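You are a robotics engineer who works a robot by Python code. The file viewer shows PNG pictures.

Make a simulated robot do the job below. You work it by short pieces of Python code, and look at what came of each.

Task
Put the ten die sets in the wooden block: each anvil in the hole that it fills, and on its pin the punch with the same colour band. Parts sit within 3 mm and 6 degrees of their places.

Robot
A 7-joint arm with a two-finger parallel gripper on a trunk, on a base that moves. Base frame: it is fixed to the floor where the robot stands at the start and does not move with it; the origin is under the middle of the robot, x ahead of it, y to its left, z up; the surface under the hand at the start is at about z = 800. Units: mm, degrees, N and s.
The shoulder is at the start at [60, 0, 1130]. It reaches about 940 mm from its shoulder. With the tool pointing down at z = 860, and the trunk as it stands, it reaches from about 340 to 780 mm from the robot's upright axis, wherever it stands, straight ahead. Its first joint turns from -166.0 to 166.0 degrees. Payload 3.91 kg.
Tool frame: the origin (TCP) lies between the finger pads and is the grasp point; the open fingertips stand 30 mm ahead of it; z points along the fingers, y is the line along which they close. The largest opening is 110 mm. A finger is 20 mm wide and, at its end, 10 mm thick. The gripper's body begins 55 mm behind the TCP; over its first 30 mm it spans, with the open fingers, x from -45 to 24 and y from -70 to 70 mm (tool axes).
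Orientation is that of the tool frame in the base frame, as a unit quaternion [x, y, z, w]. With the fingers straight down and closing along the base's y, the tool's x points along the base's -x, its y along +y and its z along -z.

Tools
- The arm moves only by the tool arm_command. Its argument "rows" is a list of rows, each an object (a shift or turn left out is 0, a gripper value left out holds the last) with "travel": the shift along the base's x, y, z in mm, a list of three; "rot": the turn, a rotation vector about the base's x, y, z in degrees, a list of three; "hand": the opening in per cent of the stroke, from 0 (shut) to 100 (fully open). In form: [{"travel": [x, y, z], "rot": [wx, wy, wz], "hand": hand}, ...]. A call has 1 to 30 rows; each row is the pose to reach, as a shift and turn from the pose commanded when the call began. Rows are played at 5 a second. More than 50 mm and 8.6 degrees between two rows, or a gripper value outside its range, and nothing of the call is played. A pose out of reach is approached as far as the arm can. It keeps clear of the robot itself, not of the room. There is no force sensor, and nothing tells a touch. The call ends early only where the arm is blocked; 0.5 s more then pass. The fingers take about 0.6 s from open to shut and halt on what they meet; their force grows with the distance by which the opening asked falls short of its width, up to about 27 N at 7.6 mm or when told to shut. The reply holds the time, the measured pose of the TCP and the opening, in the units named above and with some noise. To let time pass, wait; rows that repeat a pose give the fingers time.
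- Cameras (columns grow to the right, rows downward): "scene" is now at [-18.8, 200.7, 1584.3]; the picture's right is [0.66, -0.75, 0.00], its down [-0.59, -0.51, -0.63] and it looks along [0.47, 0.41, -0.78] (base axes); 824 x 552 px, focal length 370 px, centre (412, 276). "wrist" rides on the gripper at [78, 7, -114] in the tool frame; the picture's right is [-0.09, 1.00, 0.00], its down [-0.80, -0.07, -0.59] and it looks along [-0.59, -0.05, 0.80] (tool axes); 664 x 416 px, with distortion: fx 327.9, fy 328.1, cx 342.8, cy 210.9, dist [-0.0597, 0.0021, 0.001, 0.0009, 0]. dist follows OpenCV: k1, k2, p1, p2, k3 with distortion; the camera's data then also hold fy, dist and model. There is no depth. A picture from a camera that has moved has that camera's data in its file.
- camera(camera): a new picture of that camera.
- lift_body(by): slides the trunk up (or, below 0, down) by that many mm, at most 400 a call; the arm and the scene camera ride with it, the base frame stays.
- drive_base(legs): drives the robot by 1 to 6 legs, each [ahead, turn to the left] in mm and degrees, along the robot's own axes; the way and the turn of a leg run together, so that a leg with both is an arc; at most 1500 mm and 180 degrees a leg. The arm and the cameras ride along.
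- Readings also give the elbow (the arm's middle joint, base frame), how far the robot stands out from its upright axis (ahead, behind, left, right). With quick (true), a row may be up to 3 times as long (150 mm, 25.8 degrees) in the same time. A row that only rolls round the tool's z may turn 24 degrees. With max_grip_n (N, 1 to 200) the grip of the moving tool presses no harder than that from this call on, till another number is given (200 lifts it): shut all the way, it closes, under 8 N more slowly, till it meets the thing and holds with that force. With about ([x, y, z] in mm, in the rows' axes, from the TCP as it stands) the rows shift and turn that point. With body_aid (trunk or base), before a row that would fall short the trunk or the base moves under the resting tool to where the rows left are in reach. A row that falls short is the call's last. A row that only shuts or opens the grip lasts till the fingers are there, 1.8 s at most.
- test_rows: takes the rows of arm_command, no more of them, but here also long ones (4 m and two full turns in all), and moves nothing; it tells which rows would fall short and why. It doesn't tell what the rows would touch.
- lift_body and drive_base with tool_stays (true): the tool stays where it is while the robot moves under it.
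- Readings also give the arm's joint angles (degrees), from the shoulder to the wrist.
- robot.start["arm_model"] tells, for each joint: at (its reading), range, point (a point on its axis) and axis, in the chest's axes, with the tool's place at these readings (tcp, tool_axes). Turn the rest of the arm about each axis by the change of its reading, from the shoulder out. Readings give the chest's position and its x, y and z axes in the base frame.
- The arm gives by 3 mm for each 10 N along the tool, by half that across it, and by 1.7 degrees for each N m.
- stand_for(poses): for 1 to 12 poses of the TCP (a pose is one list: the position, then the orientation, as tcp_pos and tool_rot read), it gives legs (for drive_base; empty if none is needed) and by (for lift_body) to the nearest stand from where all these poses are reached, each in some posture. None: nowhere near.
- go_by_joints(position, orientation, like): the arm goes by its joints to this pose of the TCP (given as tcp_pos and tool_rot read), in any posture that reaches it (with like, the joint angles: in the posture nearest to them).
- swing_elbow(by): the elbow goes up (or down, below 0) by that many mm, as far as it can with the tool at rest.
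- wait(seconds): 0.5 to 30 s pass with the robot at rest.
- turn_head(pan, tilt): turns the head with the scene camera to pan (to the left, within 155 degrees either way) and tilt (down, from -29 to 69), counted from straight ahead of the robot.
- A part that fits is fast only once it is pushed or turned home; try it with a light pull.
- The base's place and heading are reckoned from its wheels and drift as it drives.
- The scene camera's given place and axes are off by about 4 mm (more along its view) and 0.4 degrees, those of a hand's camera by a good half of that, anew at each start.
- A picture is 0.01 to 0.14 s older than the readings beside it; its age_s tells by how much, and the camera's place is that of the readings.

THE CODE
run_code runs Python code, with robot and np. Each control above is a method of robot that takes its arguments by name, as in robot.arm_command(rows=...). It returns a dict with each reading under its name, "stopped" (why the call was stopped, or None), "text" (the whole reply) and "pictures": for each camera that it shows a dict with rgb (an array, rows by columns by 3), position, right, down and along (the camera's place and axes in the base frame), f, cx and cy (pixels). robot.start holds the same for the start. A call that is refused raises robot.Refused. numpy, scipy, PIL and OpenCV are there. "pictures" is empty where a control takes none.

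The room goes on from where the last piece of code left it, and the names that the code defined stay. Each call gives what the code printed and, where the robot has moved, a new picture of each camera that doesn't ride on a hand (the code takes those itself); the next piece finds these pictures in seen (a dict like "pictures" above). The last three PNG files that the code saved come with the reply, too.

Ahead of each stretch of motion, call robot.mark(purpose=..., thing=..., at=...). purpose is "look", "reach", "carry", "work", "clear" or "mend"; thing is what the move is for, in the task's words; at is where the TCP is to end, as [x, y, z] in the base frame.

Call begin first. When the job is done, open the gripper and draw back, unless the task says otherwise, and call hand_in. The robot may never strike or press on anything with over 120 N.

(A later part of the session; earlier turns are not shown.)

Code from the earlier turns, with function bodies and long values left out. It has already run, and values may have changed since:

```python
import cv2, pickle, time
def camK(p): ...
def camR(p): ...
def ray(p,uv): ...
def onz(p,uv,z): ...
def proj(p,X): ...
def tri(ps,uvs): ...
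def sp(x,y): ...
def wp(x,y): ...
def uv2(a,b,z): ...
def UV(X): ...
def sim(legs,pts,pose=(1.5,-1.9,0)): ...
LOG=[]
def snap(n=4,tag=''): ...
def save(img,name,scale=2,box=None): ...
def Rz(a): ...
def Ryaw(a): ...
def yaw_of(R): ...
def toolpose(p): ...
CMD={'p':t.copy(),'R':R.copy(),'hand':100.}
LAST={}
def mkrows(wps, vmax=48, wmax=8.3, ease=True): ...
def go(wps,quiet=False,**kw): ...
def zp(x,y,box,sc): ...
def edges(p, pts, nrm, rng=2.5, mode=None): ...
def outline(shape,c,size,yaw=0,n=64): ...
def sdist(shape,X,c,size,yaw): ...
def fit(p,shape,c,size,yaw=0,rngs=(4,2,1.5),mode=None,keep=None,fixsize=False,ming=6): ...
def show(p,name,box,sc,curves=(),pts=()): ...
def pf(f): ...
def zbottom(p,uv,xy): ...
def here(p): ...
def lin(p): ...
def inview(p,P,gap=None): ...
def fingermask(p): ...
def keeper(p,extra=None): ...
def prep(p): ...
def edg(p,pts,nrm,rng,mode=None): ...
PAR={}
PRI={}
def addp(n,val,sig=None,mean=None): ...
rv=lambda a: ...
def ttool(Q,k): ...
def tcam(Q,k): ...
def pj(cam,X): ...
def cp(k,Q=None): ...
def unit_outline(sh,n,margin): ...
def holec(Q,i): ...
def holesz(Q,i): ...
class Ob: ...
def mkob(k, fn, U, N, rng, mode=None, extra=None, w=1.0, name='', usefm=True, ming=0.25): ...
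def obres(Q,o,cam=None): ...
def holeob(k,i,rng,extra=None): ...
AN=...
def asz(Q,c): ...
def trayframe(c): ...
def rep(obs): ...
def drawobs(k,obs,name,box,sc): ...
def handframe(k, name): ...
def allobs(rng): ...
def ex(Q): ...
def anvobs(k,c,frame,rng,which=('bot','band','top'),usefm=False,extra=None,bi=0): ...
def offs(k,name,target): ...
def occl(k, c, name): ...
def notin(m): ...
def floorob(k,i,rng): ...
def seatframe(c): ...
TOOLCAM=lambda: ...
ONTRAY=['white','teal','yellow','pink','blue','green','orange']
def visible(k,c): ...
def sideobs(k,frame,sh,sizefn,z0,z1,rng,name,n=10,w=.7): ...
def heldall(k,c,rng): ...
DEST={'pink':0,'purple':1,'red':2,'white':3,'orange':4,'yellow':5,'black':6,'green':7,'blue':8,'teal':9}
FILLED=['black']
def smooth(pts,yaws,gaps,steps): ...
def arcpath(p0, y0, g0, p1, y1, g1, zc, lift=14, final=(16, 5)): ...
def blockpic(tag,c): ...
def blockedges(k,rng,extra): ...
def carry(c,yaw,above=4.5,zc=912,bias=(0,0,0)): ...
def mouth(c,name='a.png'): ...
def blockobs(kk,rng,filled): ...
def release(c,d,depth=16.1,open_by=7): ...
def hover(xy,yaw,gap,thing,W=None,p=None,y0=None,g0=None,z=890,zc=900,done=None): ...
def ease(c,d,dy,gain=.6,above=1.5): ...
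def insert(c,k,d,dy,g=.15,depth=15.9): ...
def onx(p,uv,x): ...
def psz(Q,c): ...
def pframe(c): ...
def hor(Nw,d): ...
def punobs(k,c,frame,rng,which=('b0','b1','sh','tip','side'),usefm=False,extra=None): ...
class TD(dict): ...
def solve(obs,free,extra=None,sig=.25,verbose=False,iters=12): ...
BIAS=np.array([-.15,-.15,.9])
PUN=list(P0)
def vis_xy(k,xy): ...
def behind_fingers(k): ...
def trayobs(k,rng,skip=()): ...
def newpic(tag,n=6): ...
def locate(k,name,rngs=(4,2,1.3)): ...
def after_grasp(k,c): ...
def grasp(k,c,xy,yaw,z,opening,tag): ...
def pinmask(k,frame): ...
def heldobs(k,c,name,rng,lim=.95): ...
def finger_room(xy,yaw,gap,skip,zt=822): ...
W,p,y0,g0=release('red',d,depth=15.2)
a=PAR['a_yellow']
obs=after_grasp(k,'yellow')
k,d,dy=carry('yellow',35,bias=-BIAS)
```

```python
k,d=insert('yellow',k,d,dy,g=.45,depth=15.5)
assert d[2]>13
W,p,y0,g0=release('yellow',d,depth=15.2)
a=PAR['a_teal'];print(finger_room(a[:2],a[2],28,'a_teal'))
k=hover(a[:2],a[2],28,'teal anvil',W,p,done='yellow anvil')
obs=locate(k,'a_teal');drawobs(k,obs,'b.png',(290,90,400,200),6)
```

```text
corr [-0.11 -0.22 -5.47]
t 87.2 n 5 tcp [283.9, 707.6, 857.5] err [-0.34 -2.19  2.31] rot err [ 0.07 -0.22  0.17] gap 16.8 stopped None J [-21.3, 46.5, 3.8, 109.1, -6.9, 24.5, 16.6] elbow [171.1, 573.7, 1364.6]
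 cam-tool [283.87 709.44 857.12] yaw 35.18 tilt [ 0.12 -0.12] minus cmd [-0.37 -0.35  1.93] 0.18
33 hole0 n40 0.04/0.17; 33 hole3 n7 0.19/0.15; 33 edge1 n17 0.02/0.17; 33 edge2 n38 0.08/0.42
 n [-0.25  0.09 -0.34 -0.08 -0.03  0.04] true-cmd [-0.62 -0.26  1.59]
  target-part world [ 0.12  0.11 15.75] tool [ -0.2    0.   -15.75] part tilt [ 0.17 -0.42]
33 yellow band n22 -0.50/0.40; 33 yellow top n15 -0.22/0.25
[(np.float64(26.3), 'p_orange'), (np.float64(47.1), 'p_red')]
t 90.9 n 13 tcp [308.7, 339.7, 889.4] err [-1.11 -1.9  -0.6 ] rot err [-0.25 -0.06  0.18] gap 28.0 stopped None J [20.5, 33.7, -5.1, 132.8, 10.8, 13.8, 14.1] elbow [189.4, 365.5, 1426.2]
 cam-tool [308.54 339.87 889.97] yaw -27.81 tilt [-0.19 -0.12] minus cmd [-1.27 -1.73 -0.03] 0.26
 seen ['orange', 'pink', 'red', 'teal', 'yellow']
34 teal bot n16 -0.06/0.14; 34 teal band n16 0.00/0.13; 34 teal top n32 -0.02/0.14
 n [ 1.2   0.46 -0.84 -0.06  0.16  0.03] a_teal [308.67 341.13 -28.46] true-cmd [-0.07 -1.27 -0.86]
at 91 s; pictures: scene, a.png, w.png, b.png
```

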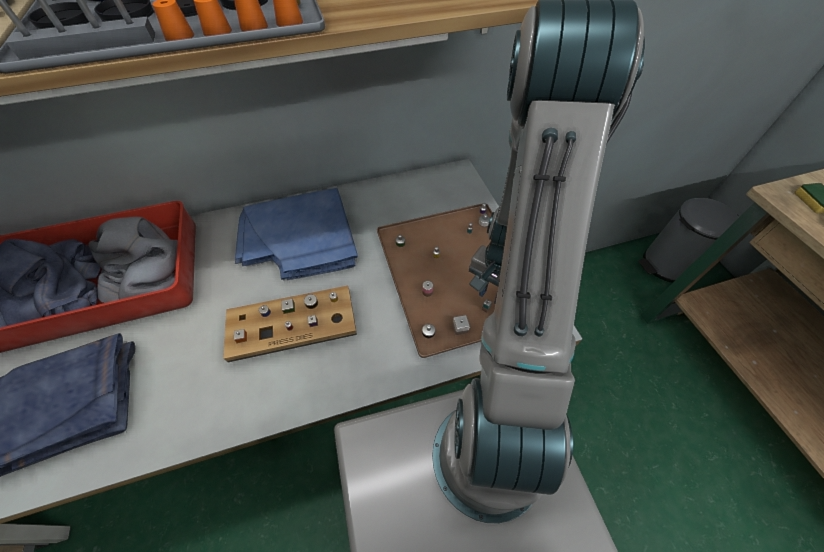

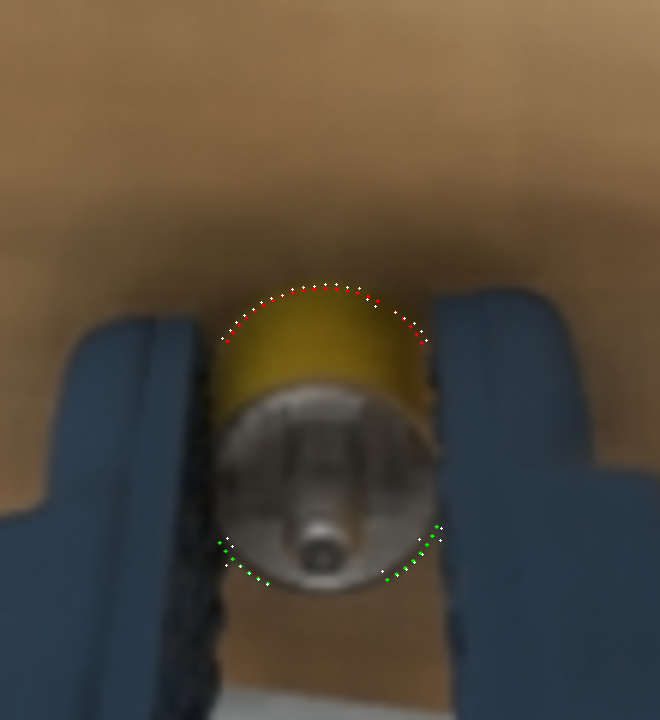

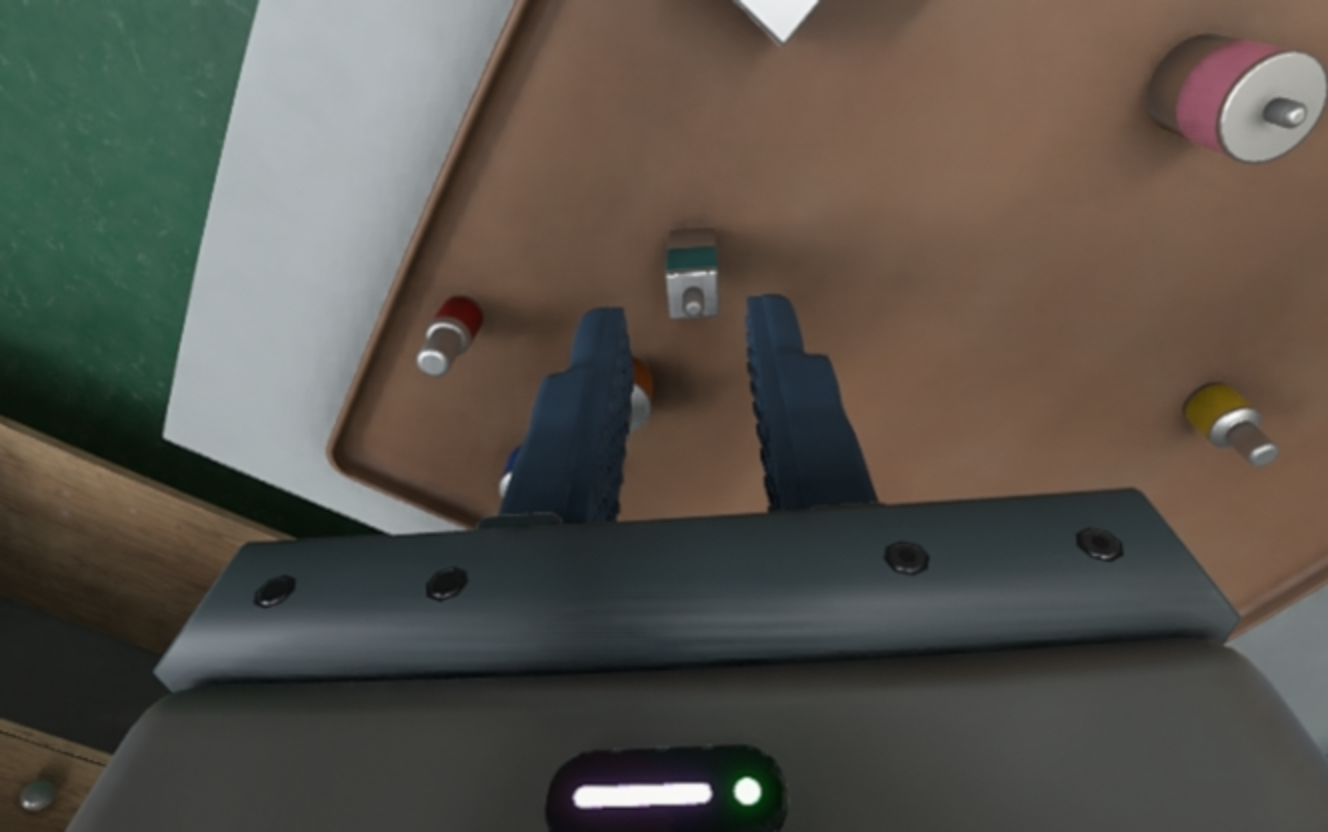

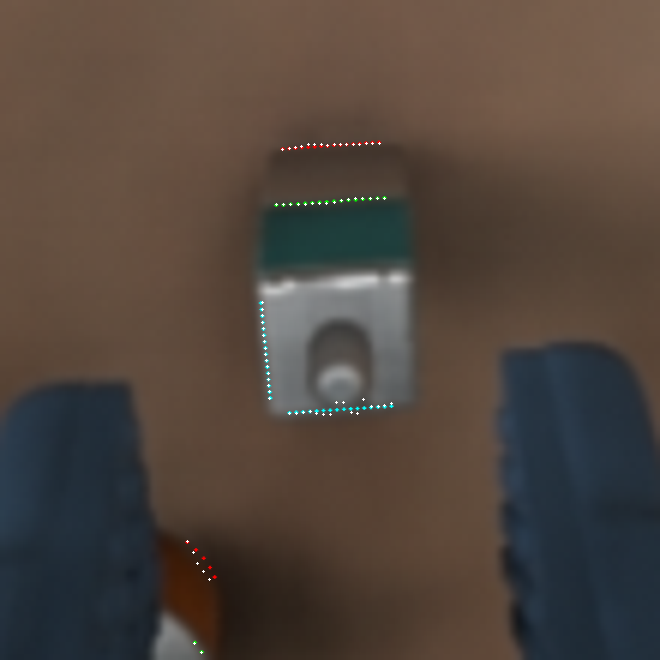

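```python
a=PAR['a_teal']
k=grasp(k,'teal',a[:2],a[2],852.3,25,'teal anvil')
obs=after_grasp(k,'teal');drawobs(k,obs,'b.png',(290,110,400,220),6)
assert 11<LAST['r']['finger_gap']<15.5
BIAS=np.array([-.15,-.15,1.2])
k,d,dy=carry('teal',PAR['blk'][3],bias=-BIAS)
```

```text
t 92.4 n 4 tcp [310.1, 341.4, 852.9] err [ 0.23 -0.88  0.62] rot err [-0.25 -0.05  0.11] gap 13.2 stopped None J [21.9, 39.8, -3.2, 131.7, 11.9, 8.6, 13.8] elbow [224.1, 358.6, 1399.7]
 cam-tool [309.73 341.65 852.89] yaw -28.44 tilt [-0.19 -0.04] minus cmd [-0.14 -0.64  0.61] 0.02
 seen ['pink', 'red', 'teal', 'yellow']
 n [ 0.57  0.58 -0.37 -0.1   0.14  0.13] held [ 0.87 -0.71 48.57 -0.08 -0.   -0.03] +- [0.11 0.06 0.15 0.36 0.19 0.29] true-cmd [ 0.43 -0.06  0.24]
t 96.6 n 18 tcp [207.3, 909.7, 876.0] err [-1.75 -2.56  0.53] rot err [-0.36  0.05  0.18] gap 13.2 stopped None J [-43.5, 56.6, -0.8, 79.7, 0.9, 44.0, 43.6] elbow [90.7, 668.3, 1307.7]
 cam-tool [208.64 911.05 875.73] yaw 20.45 tilt [-0.35  0.19] minus cmd [-0.4  -1.21  0.25] 0.13
36 hole3 n40 -0.10/0.11; 36 edge1 n36 -0.04/0.17; 36 edge3 n39 0.11/0.30
 n [ 0.1   1.03 -0.26  0.05  0.06 -0.  ] true-cmd [-0.3  -0.19 -0.01]
36 teal bot n16 0.04/0.12; 36 teal band n16 -0.04/0.08; 36 teal side n10 0.90/0.08; 36 teal side n10 0.29/0.10
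 held [ 0.76 -0.73 48.64  0.02  0.01 -0.2 ] +- [0.16 0.06 0.3  0.36 0.19 0.29]
  target-part world [ 0.25  0.27 -3.23] tool [-0.35  0.18  3.23] part tilt [-0.22  0.07]
  yaw off -0.15
at 97 s; pictures: scene, b.png, a.png, w.png
```

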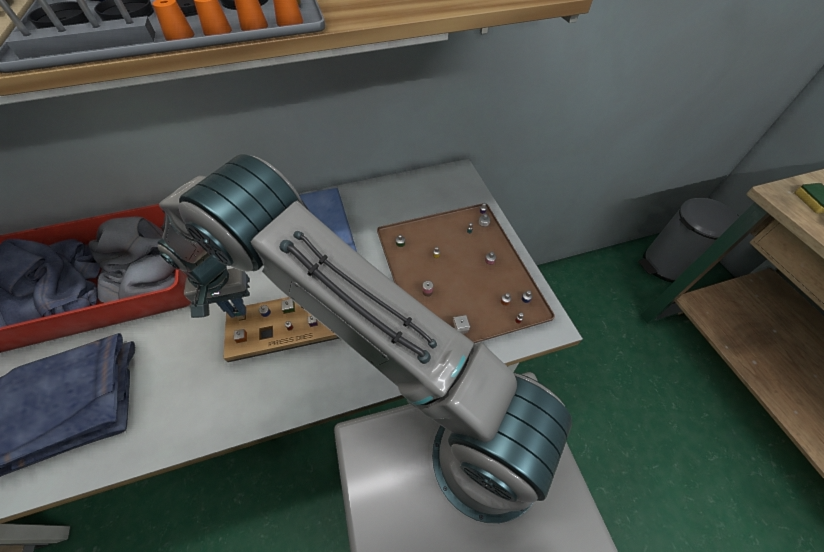

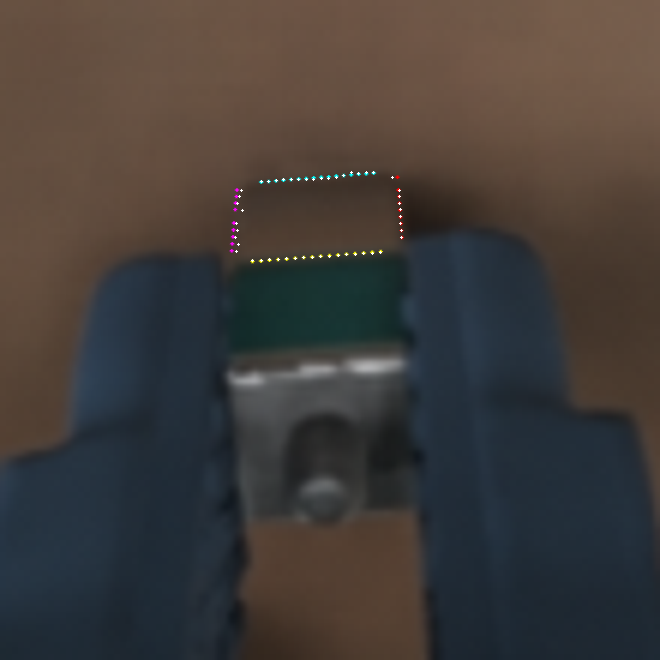

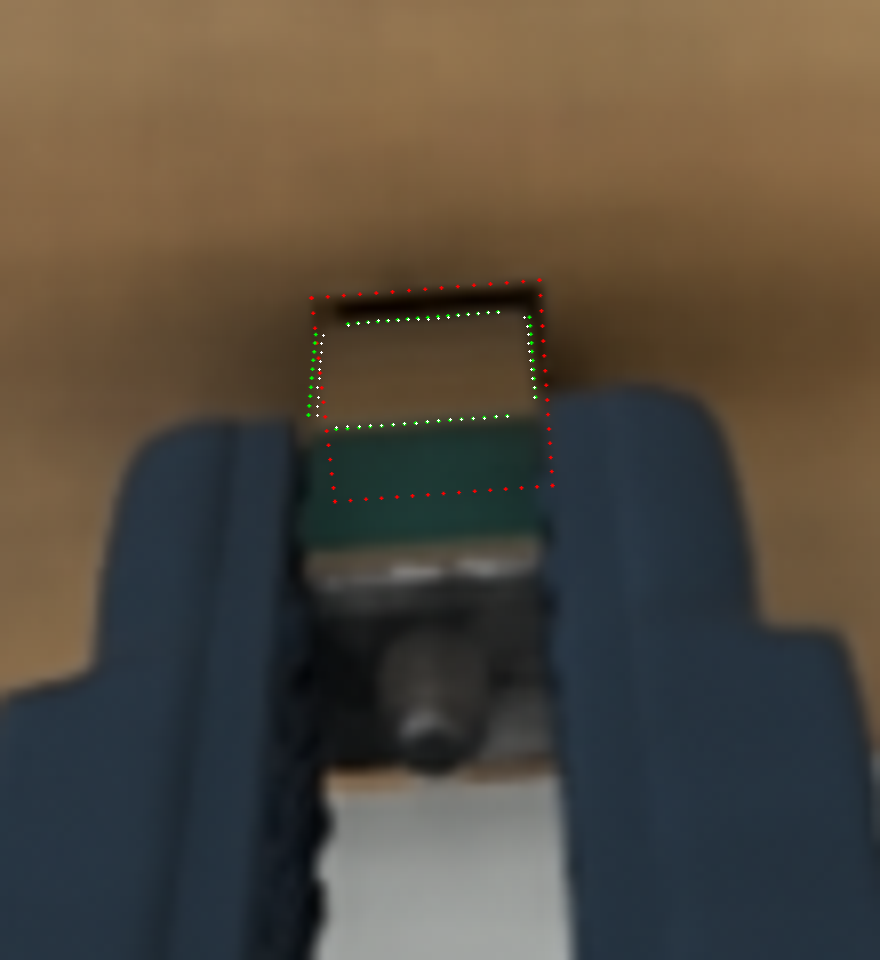

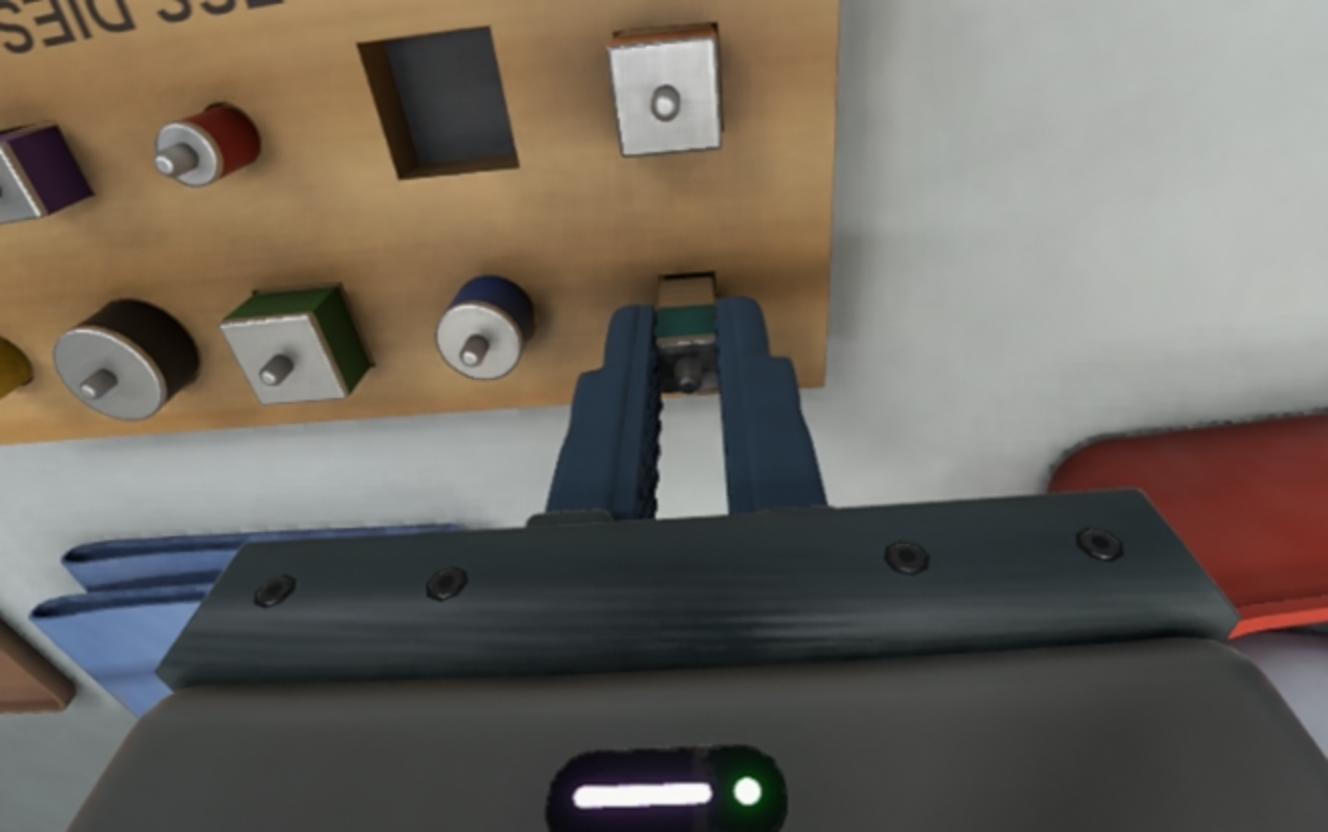

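```python
k,d=insert('teal',k,d,dy,g=.45,depth=15.4)
assert d[2]>13
W,p,y0,g0=release('teal',d,depth=15.2)
a=PAR['a_white'];print(finger_room(a[:2],a[2],44,'a_white'))
k=hover(a[:2],a[2],44,'white anvil',W,p,done='teal anvil')
obs=locate(k,'a_white');drawobs(k,obs,'b.png',(290,90,400,200),6)
```

```text
corr [ 0.17  0.26 -3.89]
t 97.9 n 5 tcp [208.1, 912.0, 856.3] err [-1.12 -0.52  0.12] rot err [-0.36  0.05  0.24] gap 13.2 stopped None J [-43.5, 58.7, -0.8, 78.8, 0.9, 42.8, 43.5] elbow [92.6, 678.1, 1295.5]
 cam-tool [208.96 912.62 856.02] yaw 20.40 tilt [-0.29  0.14] minus cmd [-0.25  0.1  -0.16] 0.13
37 hole3 n40 -0.06/0.14; 37 edge1 n32 -0.02/0.13; 37 edge3 n39 0.13/0.30
 n [ 0.29  0.31  1.94 -0.03  0.05  0.02] true-cmd [0.04 0.41 1.77]
  target-part world [-0.31 -0.56 14.28] tool [  0.55  -0.48 -14.28] part tilt [-0.24  0.01]
37 teal band n16 -0.05/0.08
[(np.float64(27.4), 'p_black'), (np.float64(92.3), 'p_orange')]
t 102.1 n 16 tcp [249.5, 399.2, 889.6] err [-0.77 -2.17 -0.4 ] rot err [-0.38  0.17  0.23] gap 43.9 stopped None J [15.2, 30.5, 0.7, 142.9, -5.6, 6.7, -5.6] elbow [169.6, 387.9, 1440.1]
 cam-tool [248.47 398.56 889.09] yaw 18.26 tilt [-0.35  0.15] minus cmd [-1.8  -2.82 -0.91] 0.19
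 seen ['black', 'blue', 'orange', 'red', 'white']
38 white bot n16 -0.23/0.20; 38 white band n16 0.17/0.15; 38 white top n48 0.05/0.19
 n [1.23 1.41 0.79 0.12 0.04 0.07] a_white [249.72 400.1   18.11] true-cmd [-0.57 -1.4  -0.12]
at 102 s; pictures: scene, a.png, w.png, b.png
```

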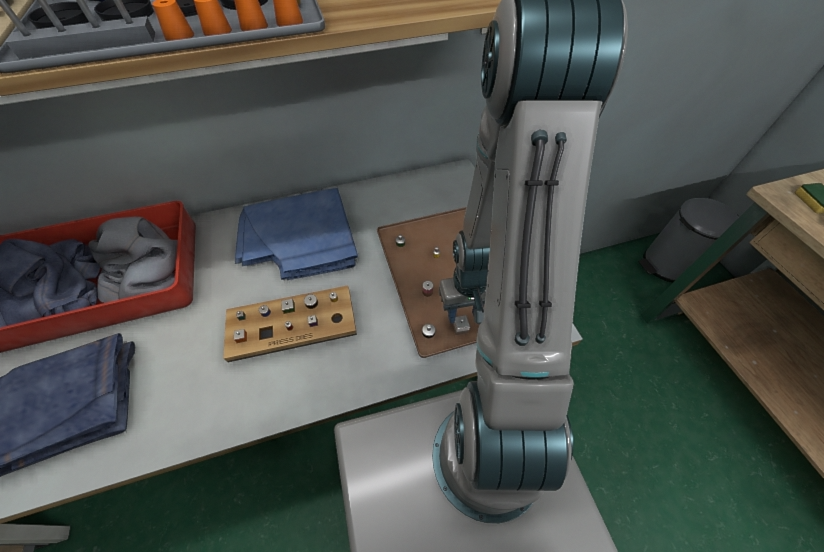

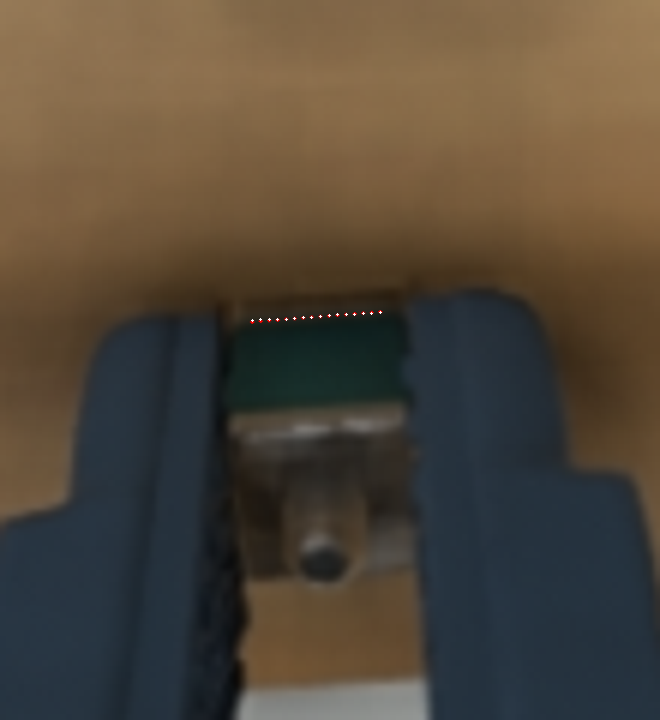

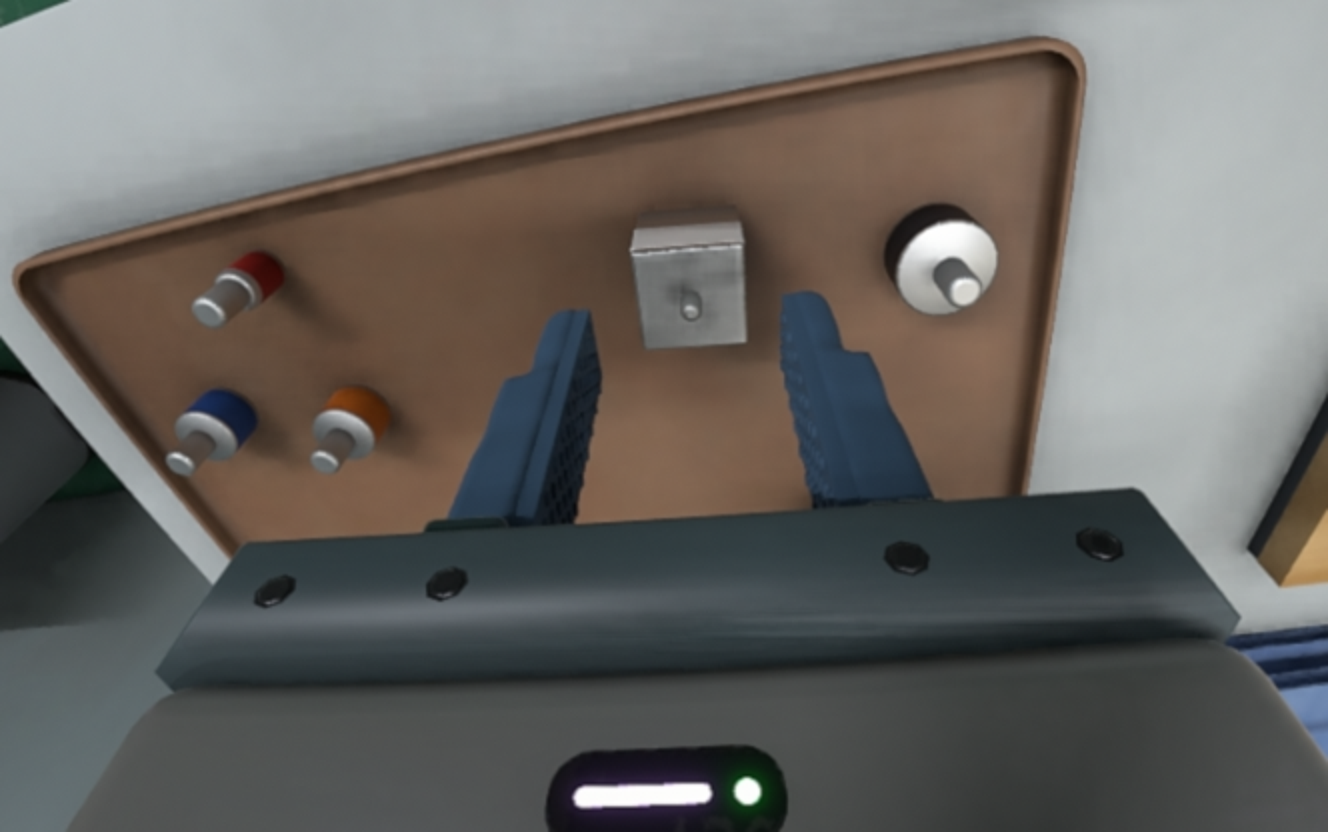

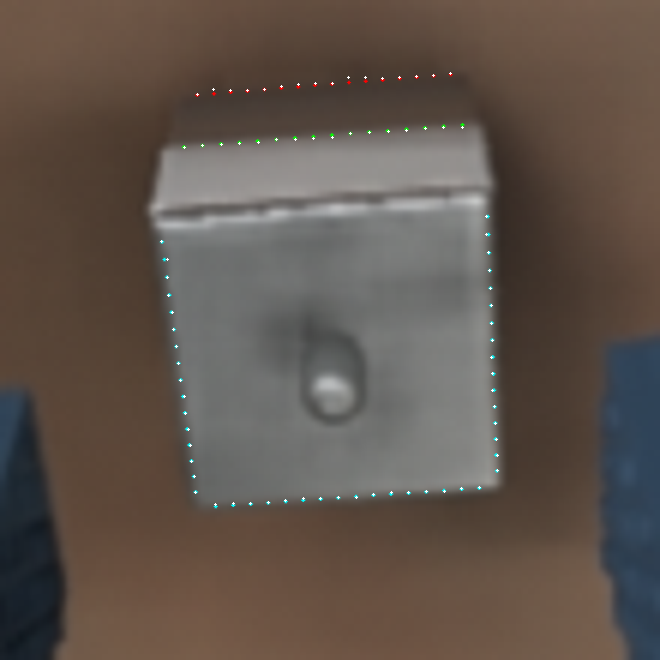

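```python
print(robot.test_rows(rows=mkrows([(CMD['p']-[0,0,38],18.1,42,13)])[0])['text'])
addp('seat',[18.3,8.5],[2,2]);addp('sbev',[1.2,1.2],.6)
for c in AN: addp('s_'+c,[*holec(PAR,DEST[c])[:2],PAR['blk'][3]],[.5,.5,1.5 if AN[c][0]=='s' else .001])
def sframe(c): return lambda Q:(np.r_[Q['s_'+c][:2],Q['blk'][2]+Q['seat'][0]],Rz(Q['s_'+c][2]))
def hullmask(k,X,dil=3):
    m=np.zeros((416,664),np.uint8);cam=tcam(PAR,k)
    if (((X-cam[0])@cam[1])[:,2]<20).any(): return m>0
    cv2.fillConvexPoly(m,cv2.convexHull(np.round(np.clip(pj(cam,X),-3000,3000)).astype(np.int32)),1)
    return cv2.dilate(m,np.ones((dil,dil),np.uint8))>0
UO=unit_outline('o',24,0)[0]
def cyl(o,D,z0,z1,R=np.eye(3)): return np.r_[o+(UO*D+[0,0,z0])@R.T,o+(UO*D+[0,0,z1])@R.T]
def seatobs(k,c,rng,m):
    o,R=sframe(c)(PAR);mm=m|hullmask(k,cyl(o,8,0,9));U,N=unit_outline(AN[c][0],48,2/asz(PAR,c));out=[]
    for j,vis in enumerate((lambda Nw,d:hor(Nw,d)<0,lambda Nw,d:hor(Nw,d)>=0)):
        def fn(Q,U,j=j):
            o,R=sframe(c)(Q);return o+(U*(asz(Q,c)-Q['sbev'][j]))@R.T
        out.append(mkob(k,fn,U,N,rng,(-.2,-.45,-.87),lambda a,X,Nw,d,vis=vis:vis(Nw,d)&notin(mm)(a,X,Nw,d),w=.5,name=c+' top%d'%j,usefm=False,ming=.6))
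    return [o for o in out if o is not None]
ORDER=['black','green','blue','orange','purple','red','yellow','teal','white','pink']
BP={}
for kk,p_ in enumerate(LOG):
    t_=p_['tag'].split()
    if len(t_)==2 and t_[1] in('mouth','in') and kk>=11: BP[kk]=(t_[0],ORDER[:ORDER.index(t_[0])])
    if 'gap' not in p_ and kk in BP: p_['gap']=asz(PAR,t_[0])
print(BP.keys())
def allblock(kk,rng):
    c,fl=BP[kk];m=behind_fingers(kk)|occl(kk,c,'h_'+c)
    return [o for o in blockobs(kk,rng,[DEST[x] for x in fl]) if o is not None]+[o for x in fl for o in seatobs(kk,x,rng,m)]
t0=time.time()
for rng in (3,1.6):
    obs=[o for kk in BP for o in allblock(kk,rng)]
    solve(obs,['seat','sbev','bed']+['s_'+c for c in FILLED]+['n%d'%kk for kk in BP],sig=.5 if rng>2 else .25,verbose=False)
print(time.time()-t0,PAR['seat'],PAR['sbev'],PAR['bed'])
for c in FILLED: print(c,(PAR['s_'+c][:2]-holec(PAR,DEST[c])[:2])@Rz(PAR['blk'][3])[:2,:2],PAR['s_'+c][2]-PAR['blk'][3])
for kk in BP: print(kk,LOG[kk]['tag'],PAR['n%d'%kk])
rep([o for o in obs if o.k in(32,36)])
drawobs(32,obs,'a.png',(380,20,660,240),5);drawobs(36,obs,'b.png',(0,0,380,220),4);
```

```text
every row is in reach
dict_keys([11, 12, 15, 16, 17, 20, 21, 24, 25, 28, 29, 32, 33, 36, 37])
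9.918730735778809 [17.52  8.5 ] [1.24 1.18] [ 68.75  59.04 145.99 146.03]
black [-0.21 -0.33] -1.5727366076134786e-09
green [ 0.31 -0.52] 0.5198067648560816
blue [-0.71 -0.16] -8.590461675339611e-12
orange [ 0.51 -0.32] 0.4602899949408794
purple [0.46 0.48] 0.5561208222028853
red [0.37 0.1 ] 1.6607444308647246e-09
yellow [0. 0.] 0.0
teal [0. 0.] 0.0
11 green mouth [ 0.23  0.19  0.38 -0.04 -0.09  0.02]
12 green in [ 0.11  0.85 -0.9  -0.12 -0.09  0.02]
15 blue mouth [-0.5   0.62  0.75 -0.04 -0.05 -0.02]
16 blue mouth [-0.36  0.7   1.48  0.02 -0.05  0.02]
17 blue in [-0.83  0.93  0.48  0.06 -0.12 -0.05]
20 orange mouth [-0.47  0.7  -0.95  0.02  0.04 -0.04]
21 orange in [ 0.36 -0.15 -0.56  0.05  0.08  0.  ]
24 purple mouth [ 0.11 -1.04 -0.28 -0.12 -0.05 -0.03]
25 purple in [-0.13  0.12  0.94 -0.04 -0.02 -0.05]
28 red mouth [-0.34  0.33  0.27 -0.02 -0.09  0.01]
29 red in [ 0.15  0.43  1.23 -0.13 -0.12 -0.1 ]
32 yellow mouth [ 0.24  0.81  0.78 -0.04  0.    0.03]
33 yellow in [-0.22  0.06 -0.61 -0.02 -0.04  0.04]
36 teal mouth [ 0.08  0.93 -0.39  0.1   0.05  0.04]
37 teal in [0.28 0.24 1.84 0.03 0.08 0.08]
32 hole0 n40 0.11/0.13; 32 hole3 n22 -0.03/0.06; 32 hole5 n5 -0.12/0.05; 32 hole9 n13 -0.02/0.06; 32 edge1 n30 0.01/0.16; 32 edge2 n38 0.08/0.22; 32 black top0 n26 -0.23/0.15; 32 black top1 n22 0.01/0.20; 32 green top0 n22 0.11/0.25; 32 green top1 n24 0.24/0.43; 32 blue top0 n17 -0.08/0.24; 32 blue top1 n23 0.04/0.35; 32 purple top0 n19 0.28/0.06; 32 purple top1 n24 0.48/0.26; 32 red top0 n10 -0.09/0.17; 32 red top1 n24 0.10/0.27; 36 hole3 n40 -0.08/0.14; 36 edge1 n36 -0.00/0.13; 36 edge3 n39 0.10/0.32; 36 black top0 n20 -0.17/0.21; 36 black top1 n23 -0.18/0.12; 36 green top0 n22 -0.12/0.16; 36 green top1 n24 -0.14/0.14; 36 blue top0 n19 -0.21/0.38; 36 blue top1 n23 0.03/0.13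; 36 orange top0 n36 0.34/0.19; 36 orange top1 n12 0.48/0.21; 36 purple top0 n7 0.10/0.04; 36 purple top1 n10 0.06/0.19; 36 red top0 n11 -0.64/0.36; 36 red top1 n24 -0.07/0.26
at 102 s; pictures: scene, a.png, b.png
```

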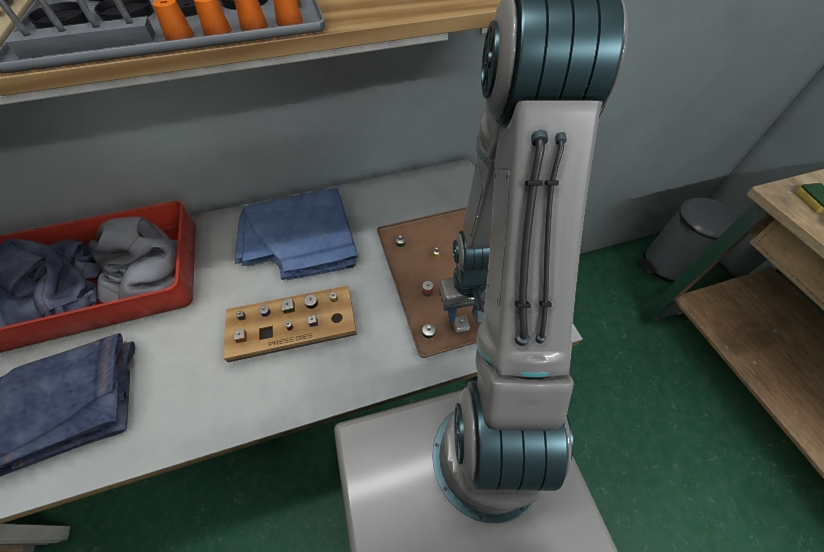

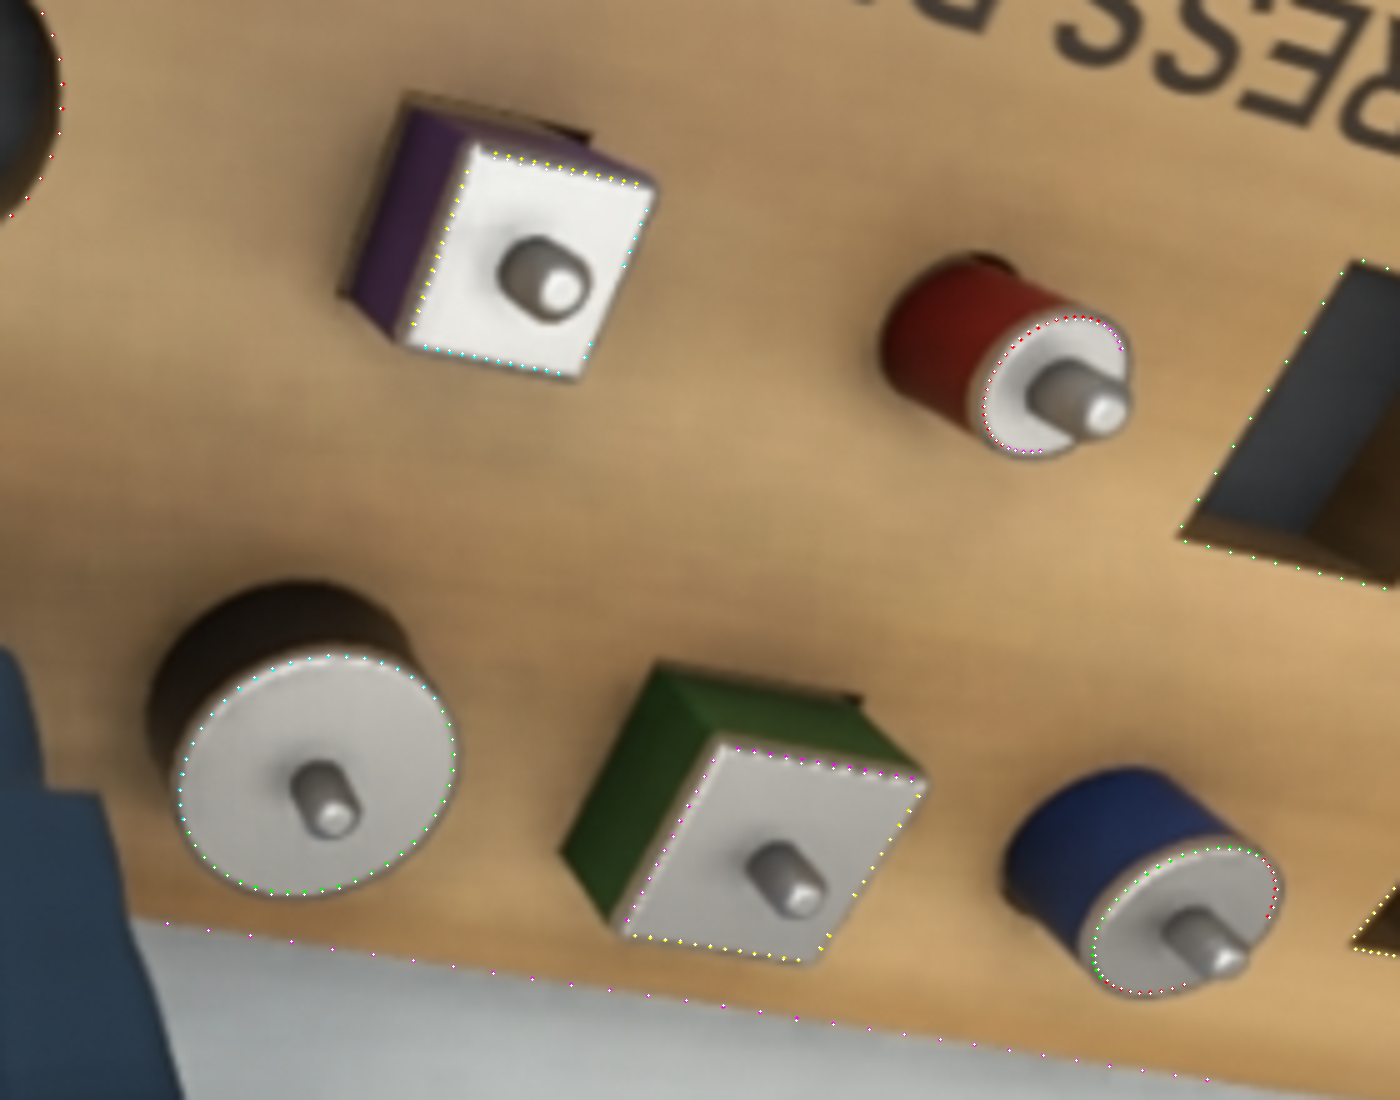

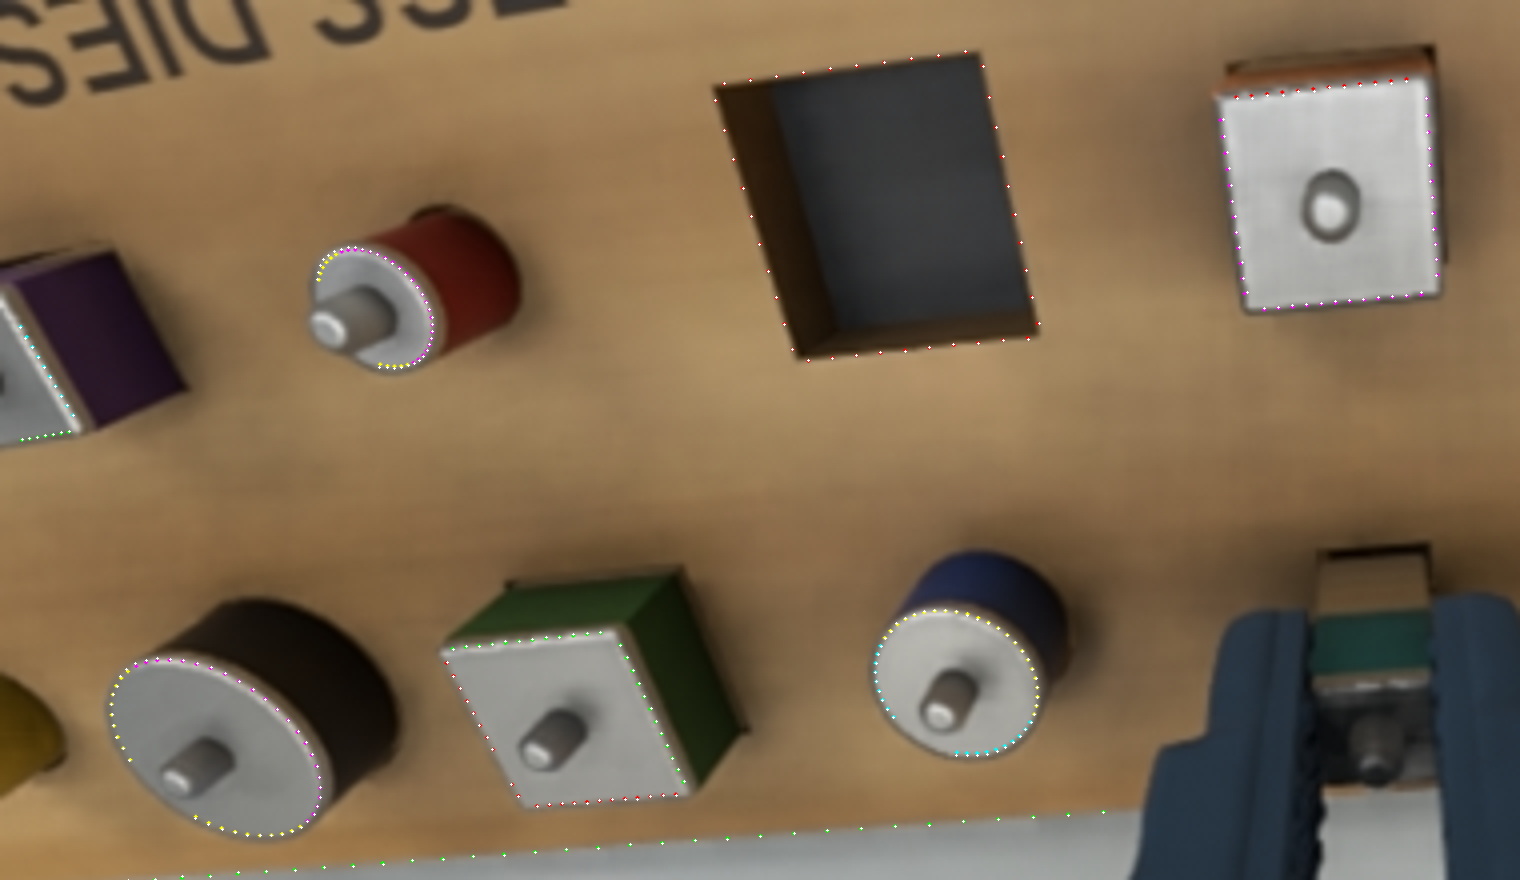

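```python
KNOWN=['black','green','blue','orange','purple','red']
def blockpic(tag,c):
    k=newpic(tag);here(LOG[k]);m=occl(k,c,'h_'+c)
    for cc in FILLED:
        U,_=unit_outline(AN[cc][0],32,0);s_=asz(PAR,cc);o=holec(PAR,DEST[cc]);Rb=Rz(PAR['blk'][3])
        m|=hullmask(k,np.r_[o+(U*s_)@Rb.T,o+(U*s_+[0,0,19])@Rb.T,[o+[0,0,28]]],9)
    LOG[k]['occ']=m;BP[k]=(c,list(FILLED))
    for rng in (4,2,1.3):
        obs=allblock(k,rng);solve(obs,['n%d'%k]+['s_'+x for x in FILLED if x not in KNOWN],sig=.5 if rng>3 else .25)
    print(' seen',sorted({o.name.split()[0] for o in obs}),'rms %.2f'%(1.48*np.median(np.abs(np.concatenate([obres(PAR,o) for o in obs])))));print(' n',PAR['n%d'%k],'true-cmd',ttool(PAR,k)[0]-CMD['p']);return k,obs
a=PAR['a_white']
k=grasp(k,'white',a[:2],a[2],852.3,41,'white anvil')
obs=after_grasp(k,'white');drawobs(k,obs,'b.png',(290,110,400,220),6)
assert 27<LAST['r']['finger_gap']<31.5
k,d,dy=carry('white',PAR['blk'][3],bias=-BIAS)
```

```text
t 103.6 n 4 tcp [249.1, 399.9, 852.1] err [-1.49 -2.08  0.08] rot err [-0.24  0.08  0.08] gap 29.7 stopped None J [13.9, 37.9, -0.5, 141.7, -5.6, 0.6, -5.2] elbow [208.4, 399.1, 1408.7]
 cam-tool [249.07 401.32 851.54] yaw 18.21 tilt [-0.24  0.06] minus cmd [-1.52 -0.66 -0.48] 0.10
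 seen ['black', 'blue', 'orange', 'red', 'white']
 n [ 0.82 -0.68  0.22  0.03 -0.03  0.1 ] held [ 0.23 -0.7  47.84 -0.2  -0.   -0.04] +- [0.18 0.06 0.16 0.28 0.19 0.38] true-cmd [-0.7  -1.34 -0.25]
t 107.4 n 16 tcp [175.3, 842.2, 873.8] err [-1.24 -0.39 -0.94] rot err [-0.34 -0.06  0.29] gap 29.7 stopped None J [-45.6, 48.5, -3.3, 98.8, 4.0, 33.0, 41.0] elbow [68.9, 646.8, 1353.2]
 cam-tool [176.67 844.37 873.84] yaw 20.60 tilt [-0.24 -0.1 ] minus cmd [ 0.13  1.78 -0.9 ] 0.27
 seen ['black', 'blue', 'edge2', 'edge3', 'green', 'hole0', 'orange', 'purple', 'red', 'teal', 'yellow'] rms 0.22
 n [-1.33 -0.98  0.16 -0.06 -0.04 -0.01] true-cmd [-1.2   0.8  -0.74]
40 white bot n16 0.02/0.15; 40 white band n16 0.03/0.15; 40 white top n14 1.29/0.20; 40 white side n10 0.99/0.10; 40 white side n9 0.15/0.12
 held [ 0.08 -0.71 48.06 -0.08 -0.01 -0.12] +- [0.14 0.06 0.28 0.25 0.19 0.28]
  target-part world [ 0.79 -0.74 -2.35] tool [-0.48 -0.96  2.36] part tilt [-0.27 -0.25]
  yaw off -0.18
at 107 s; pictures: scene, b.png, a.png, w.png
```

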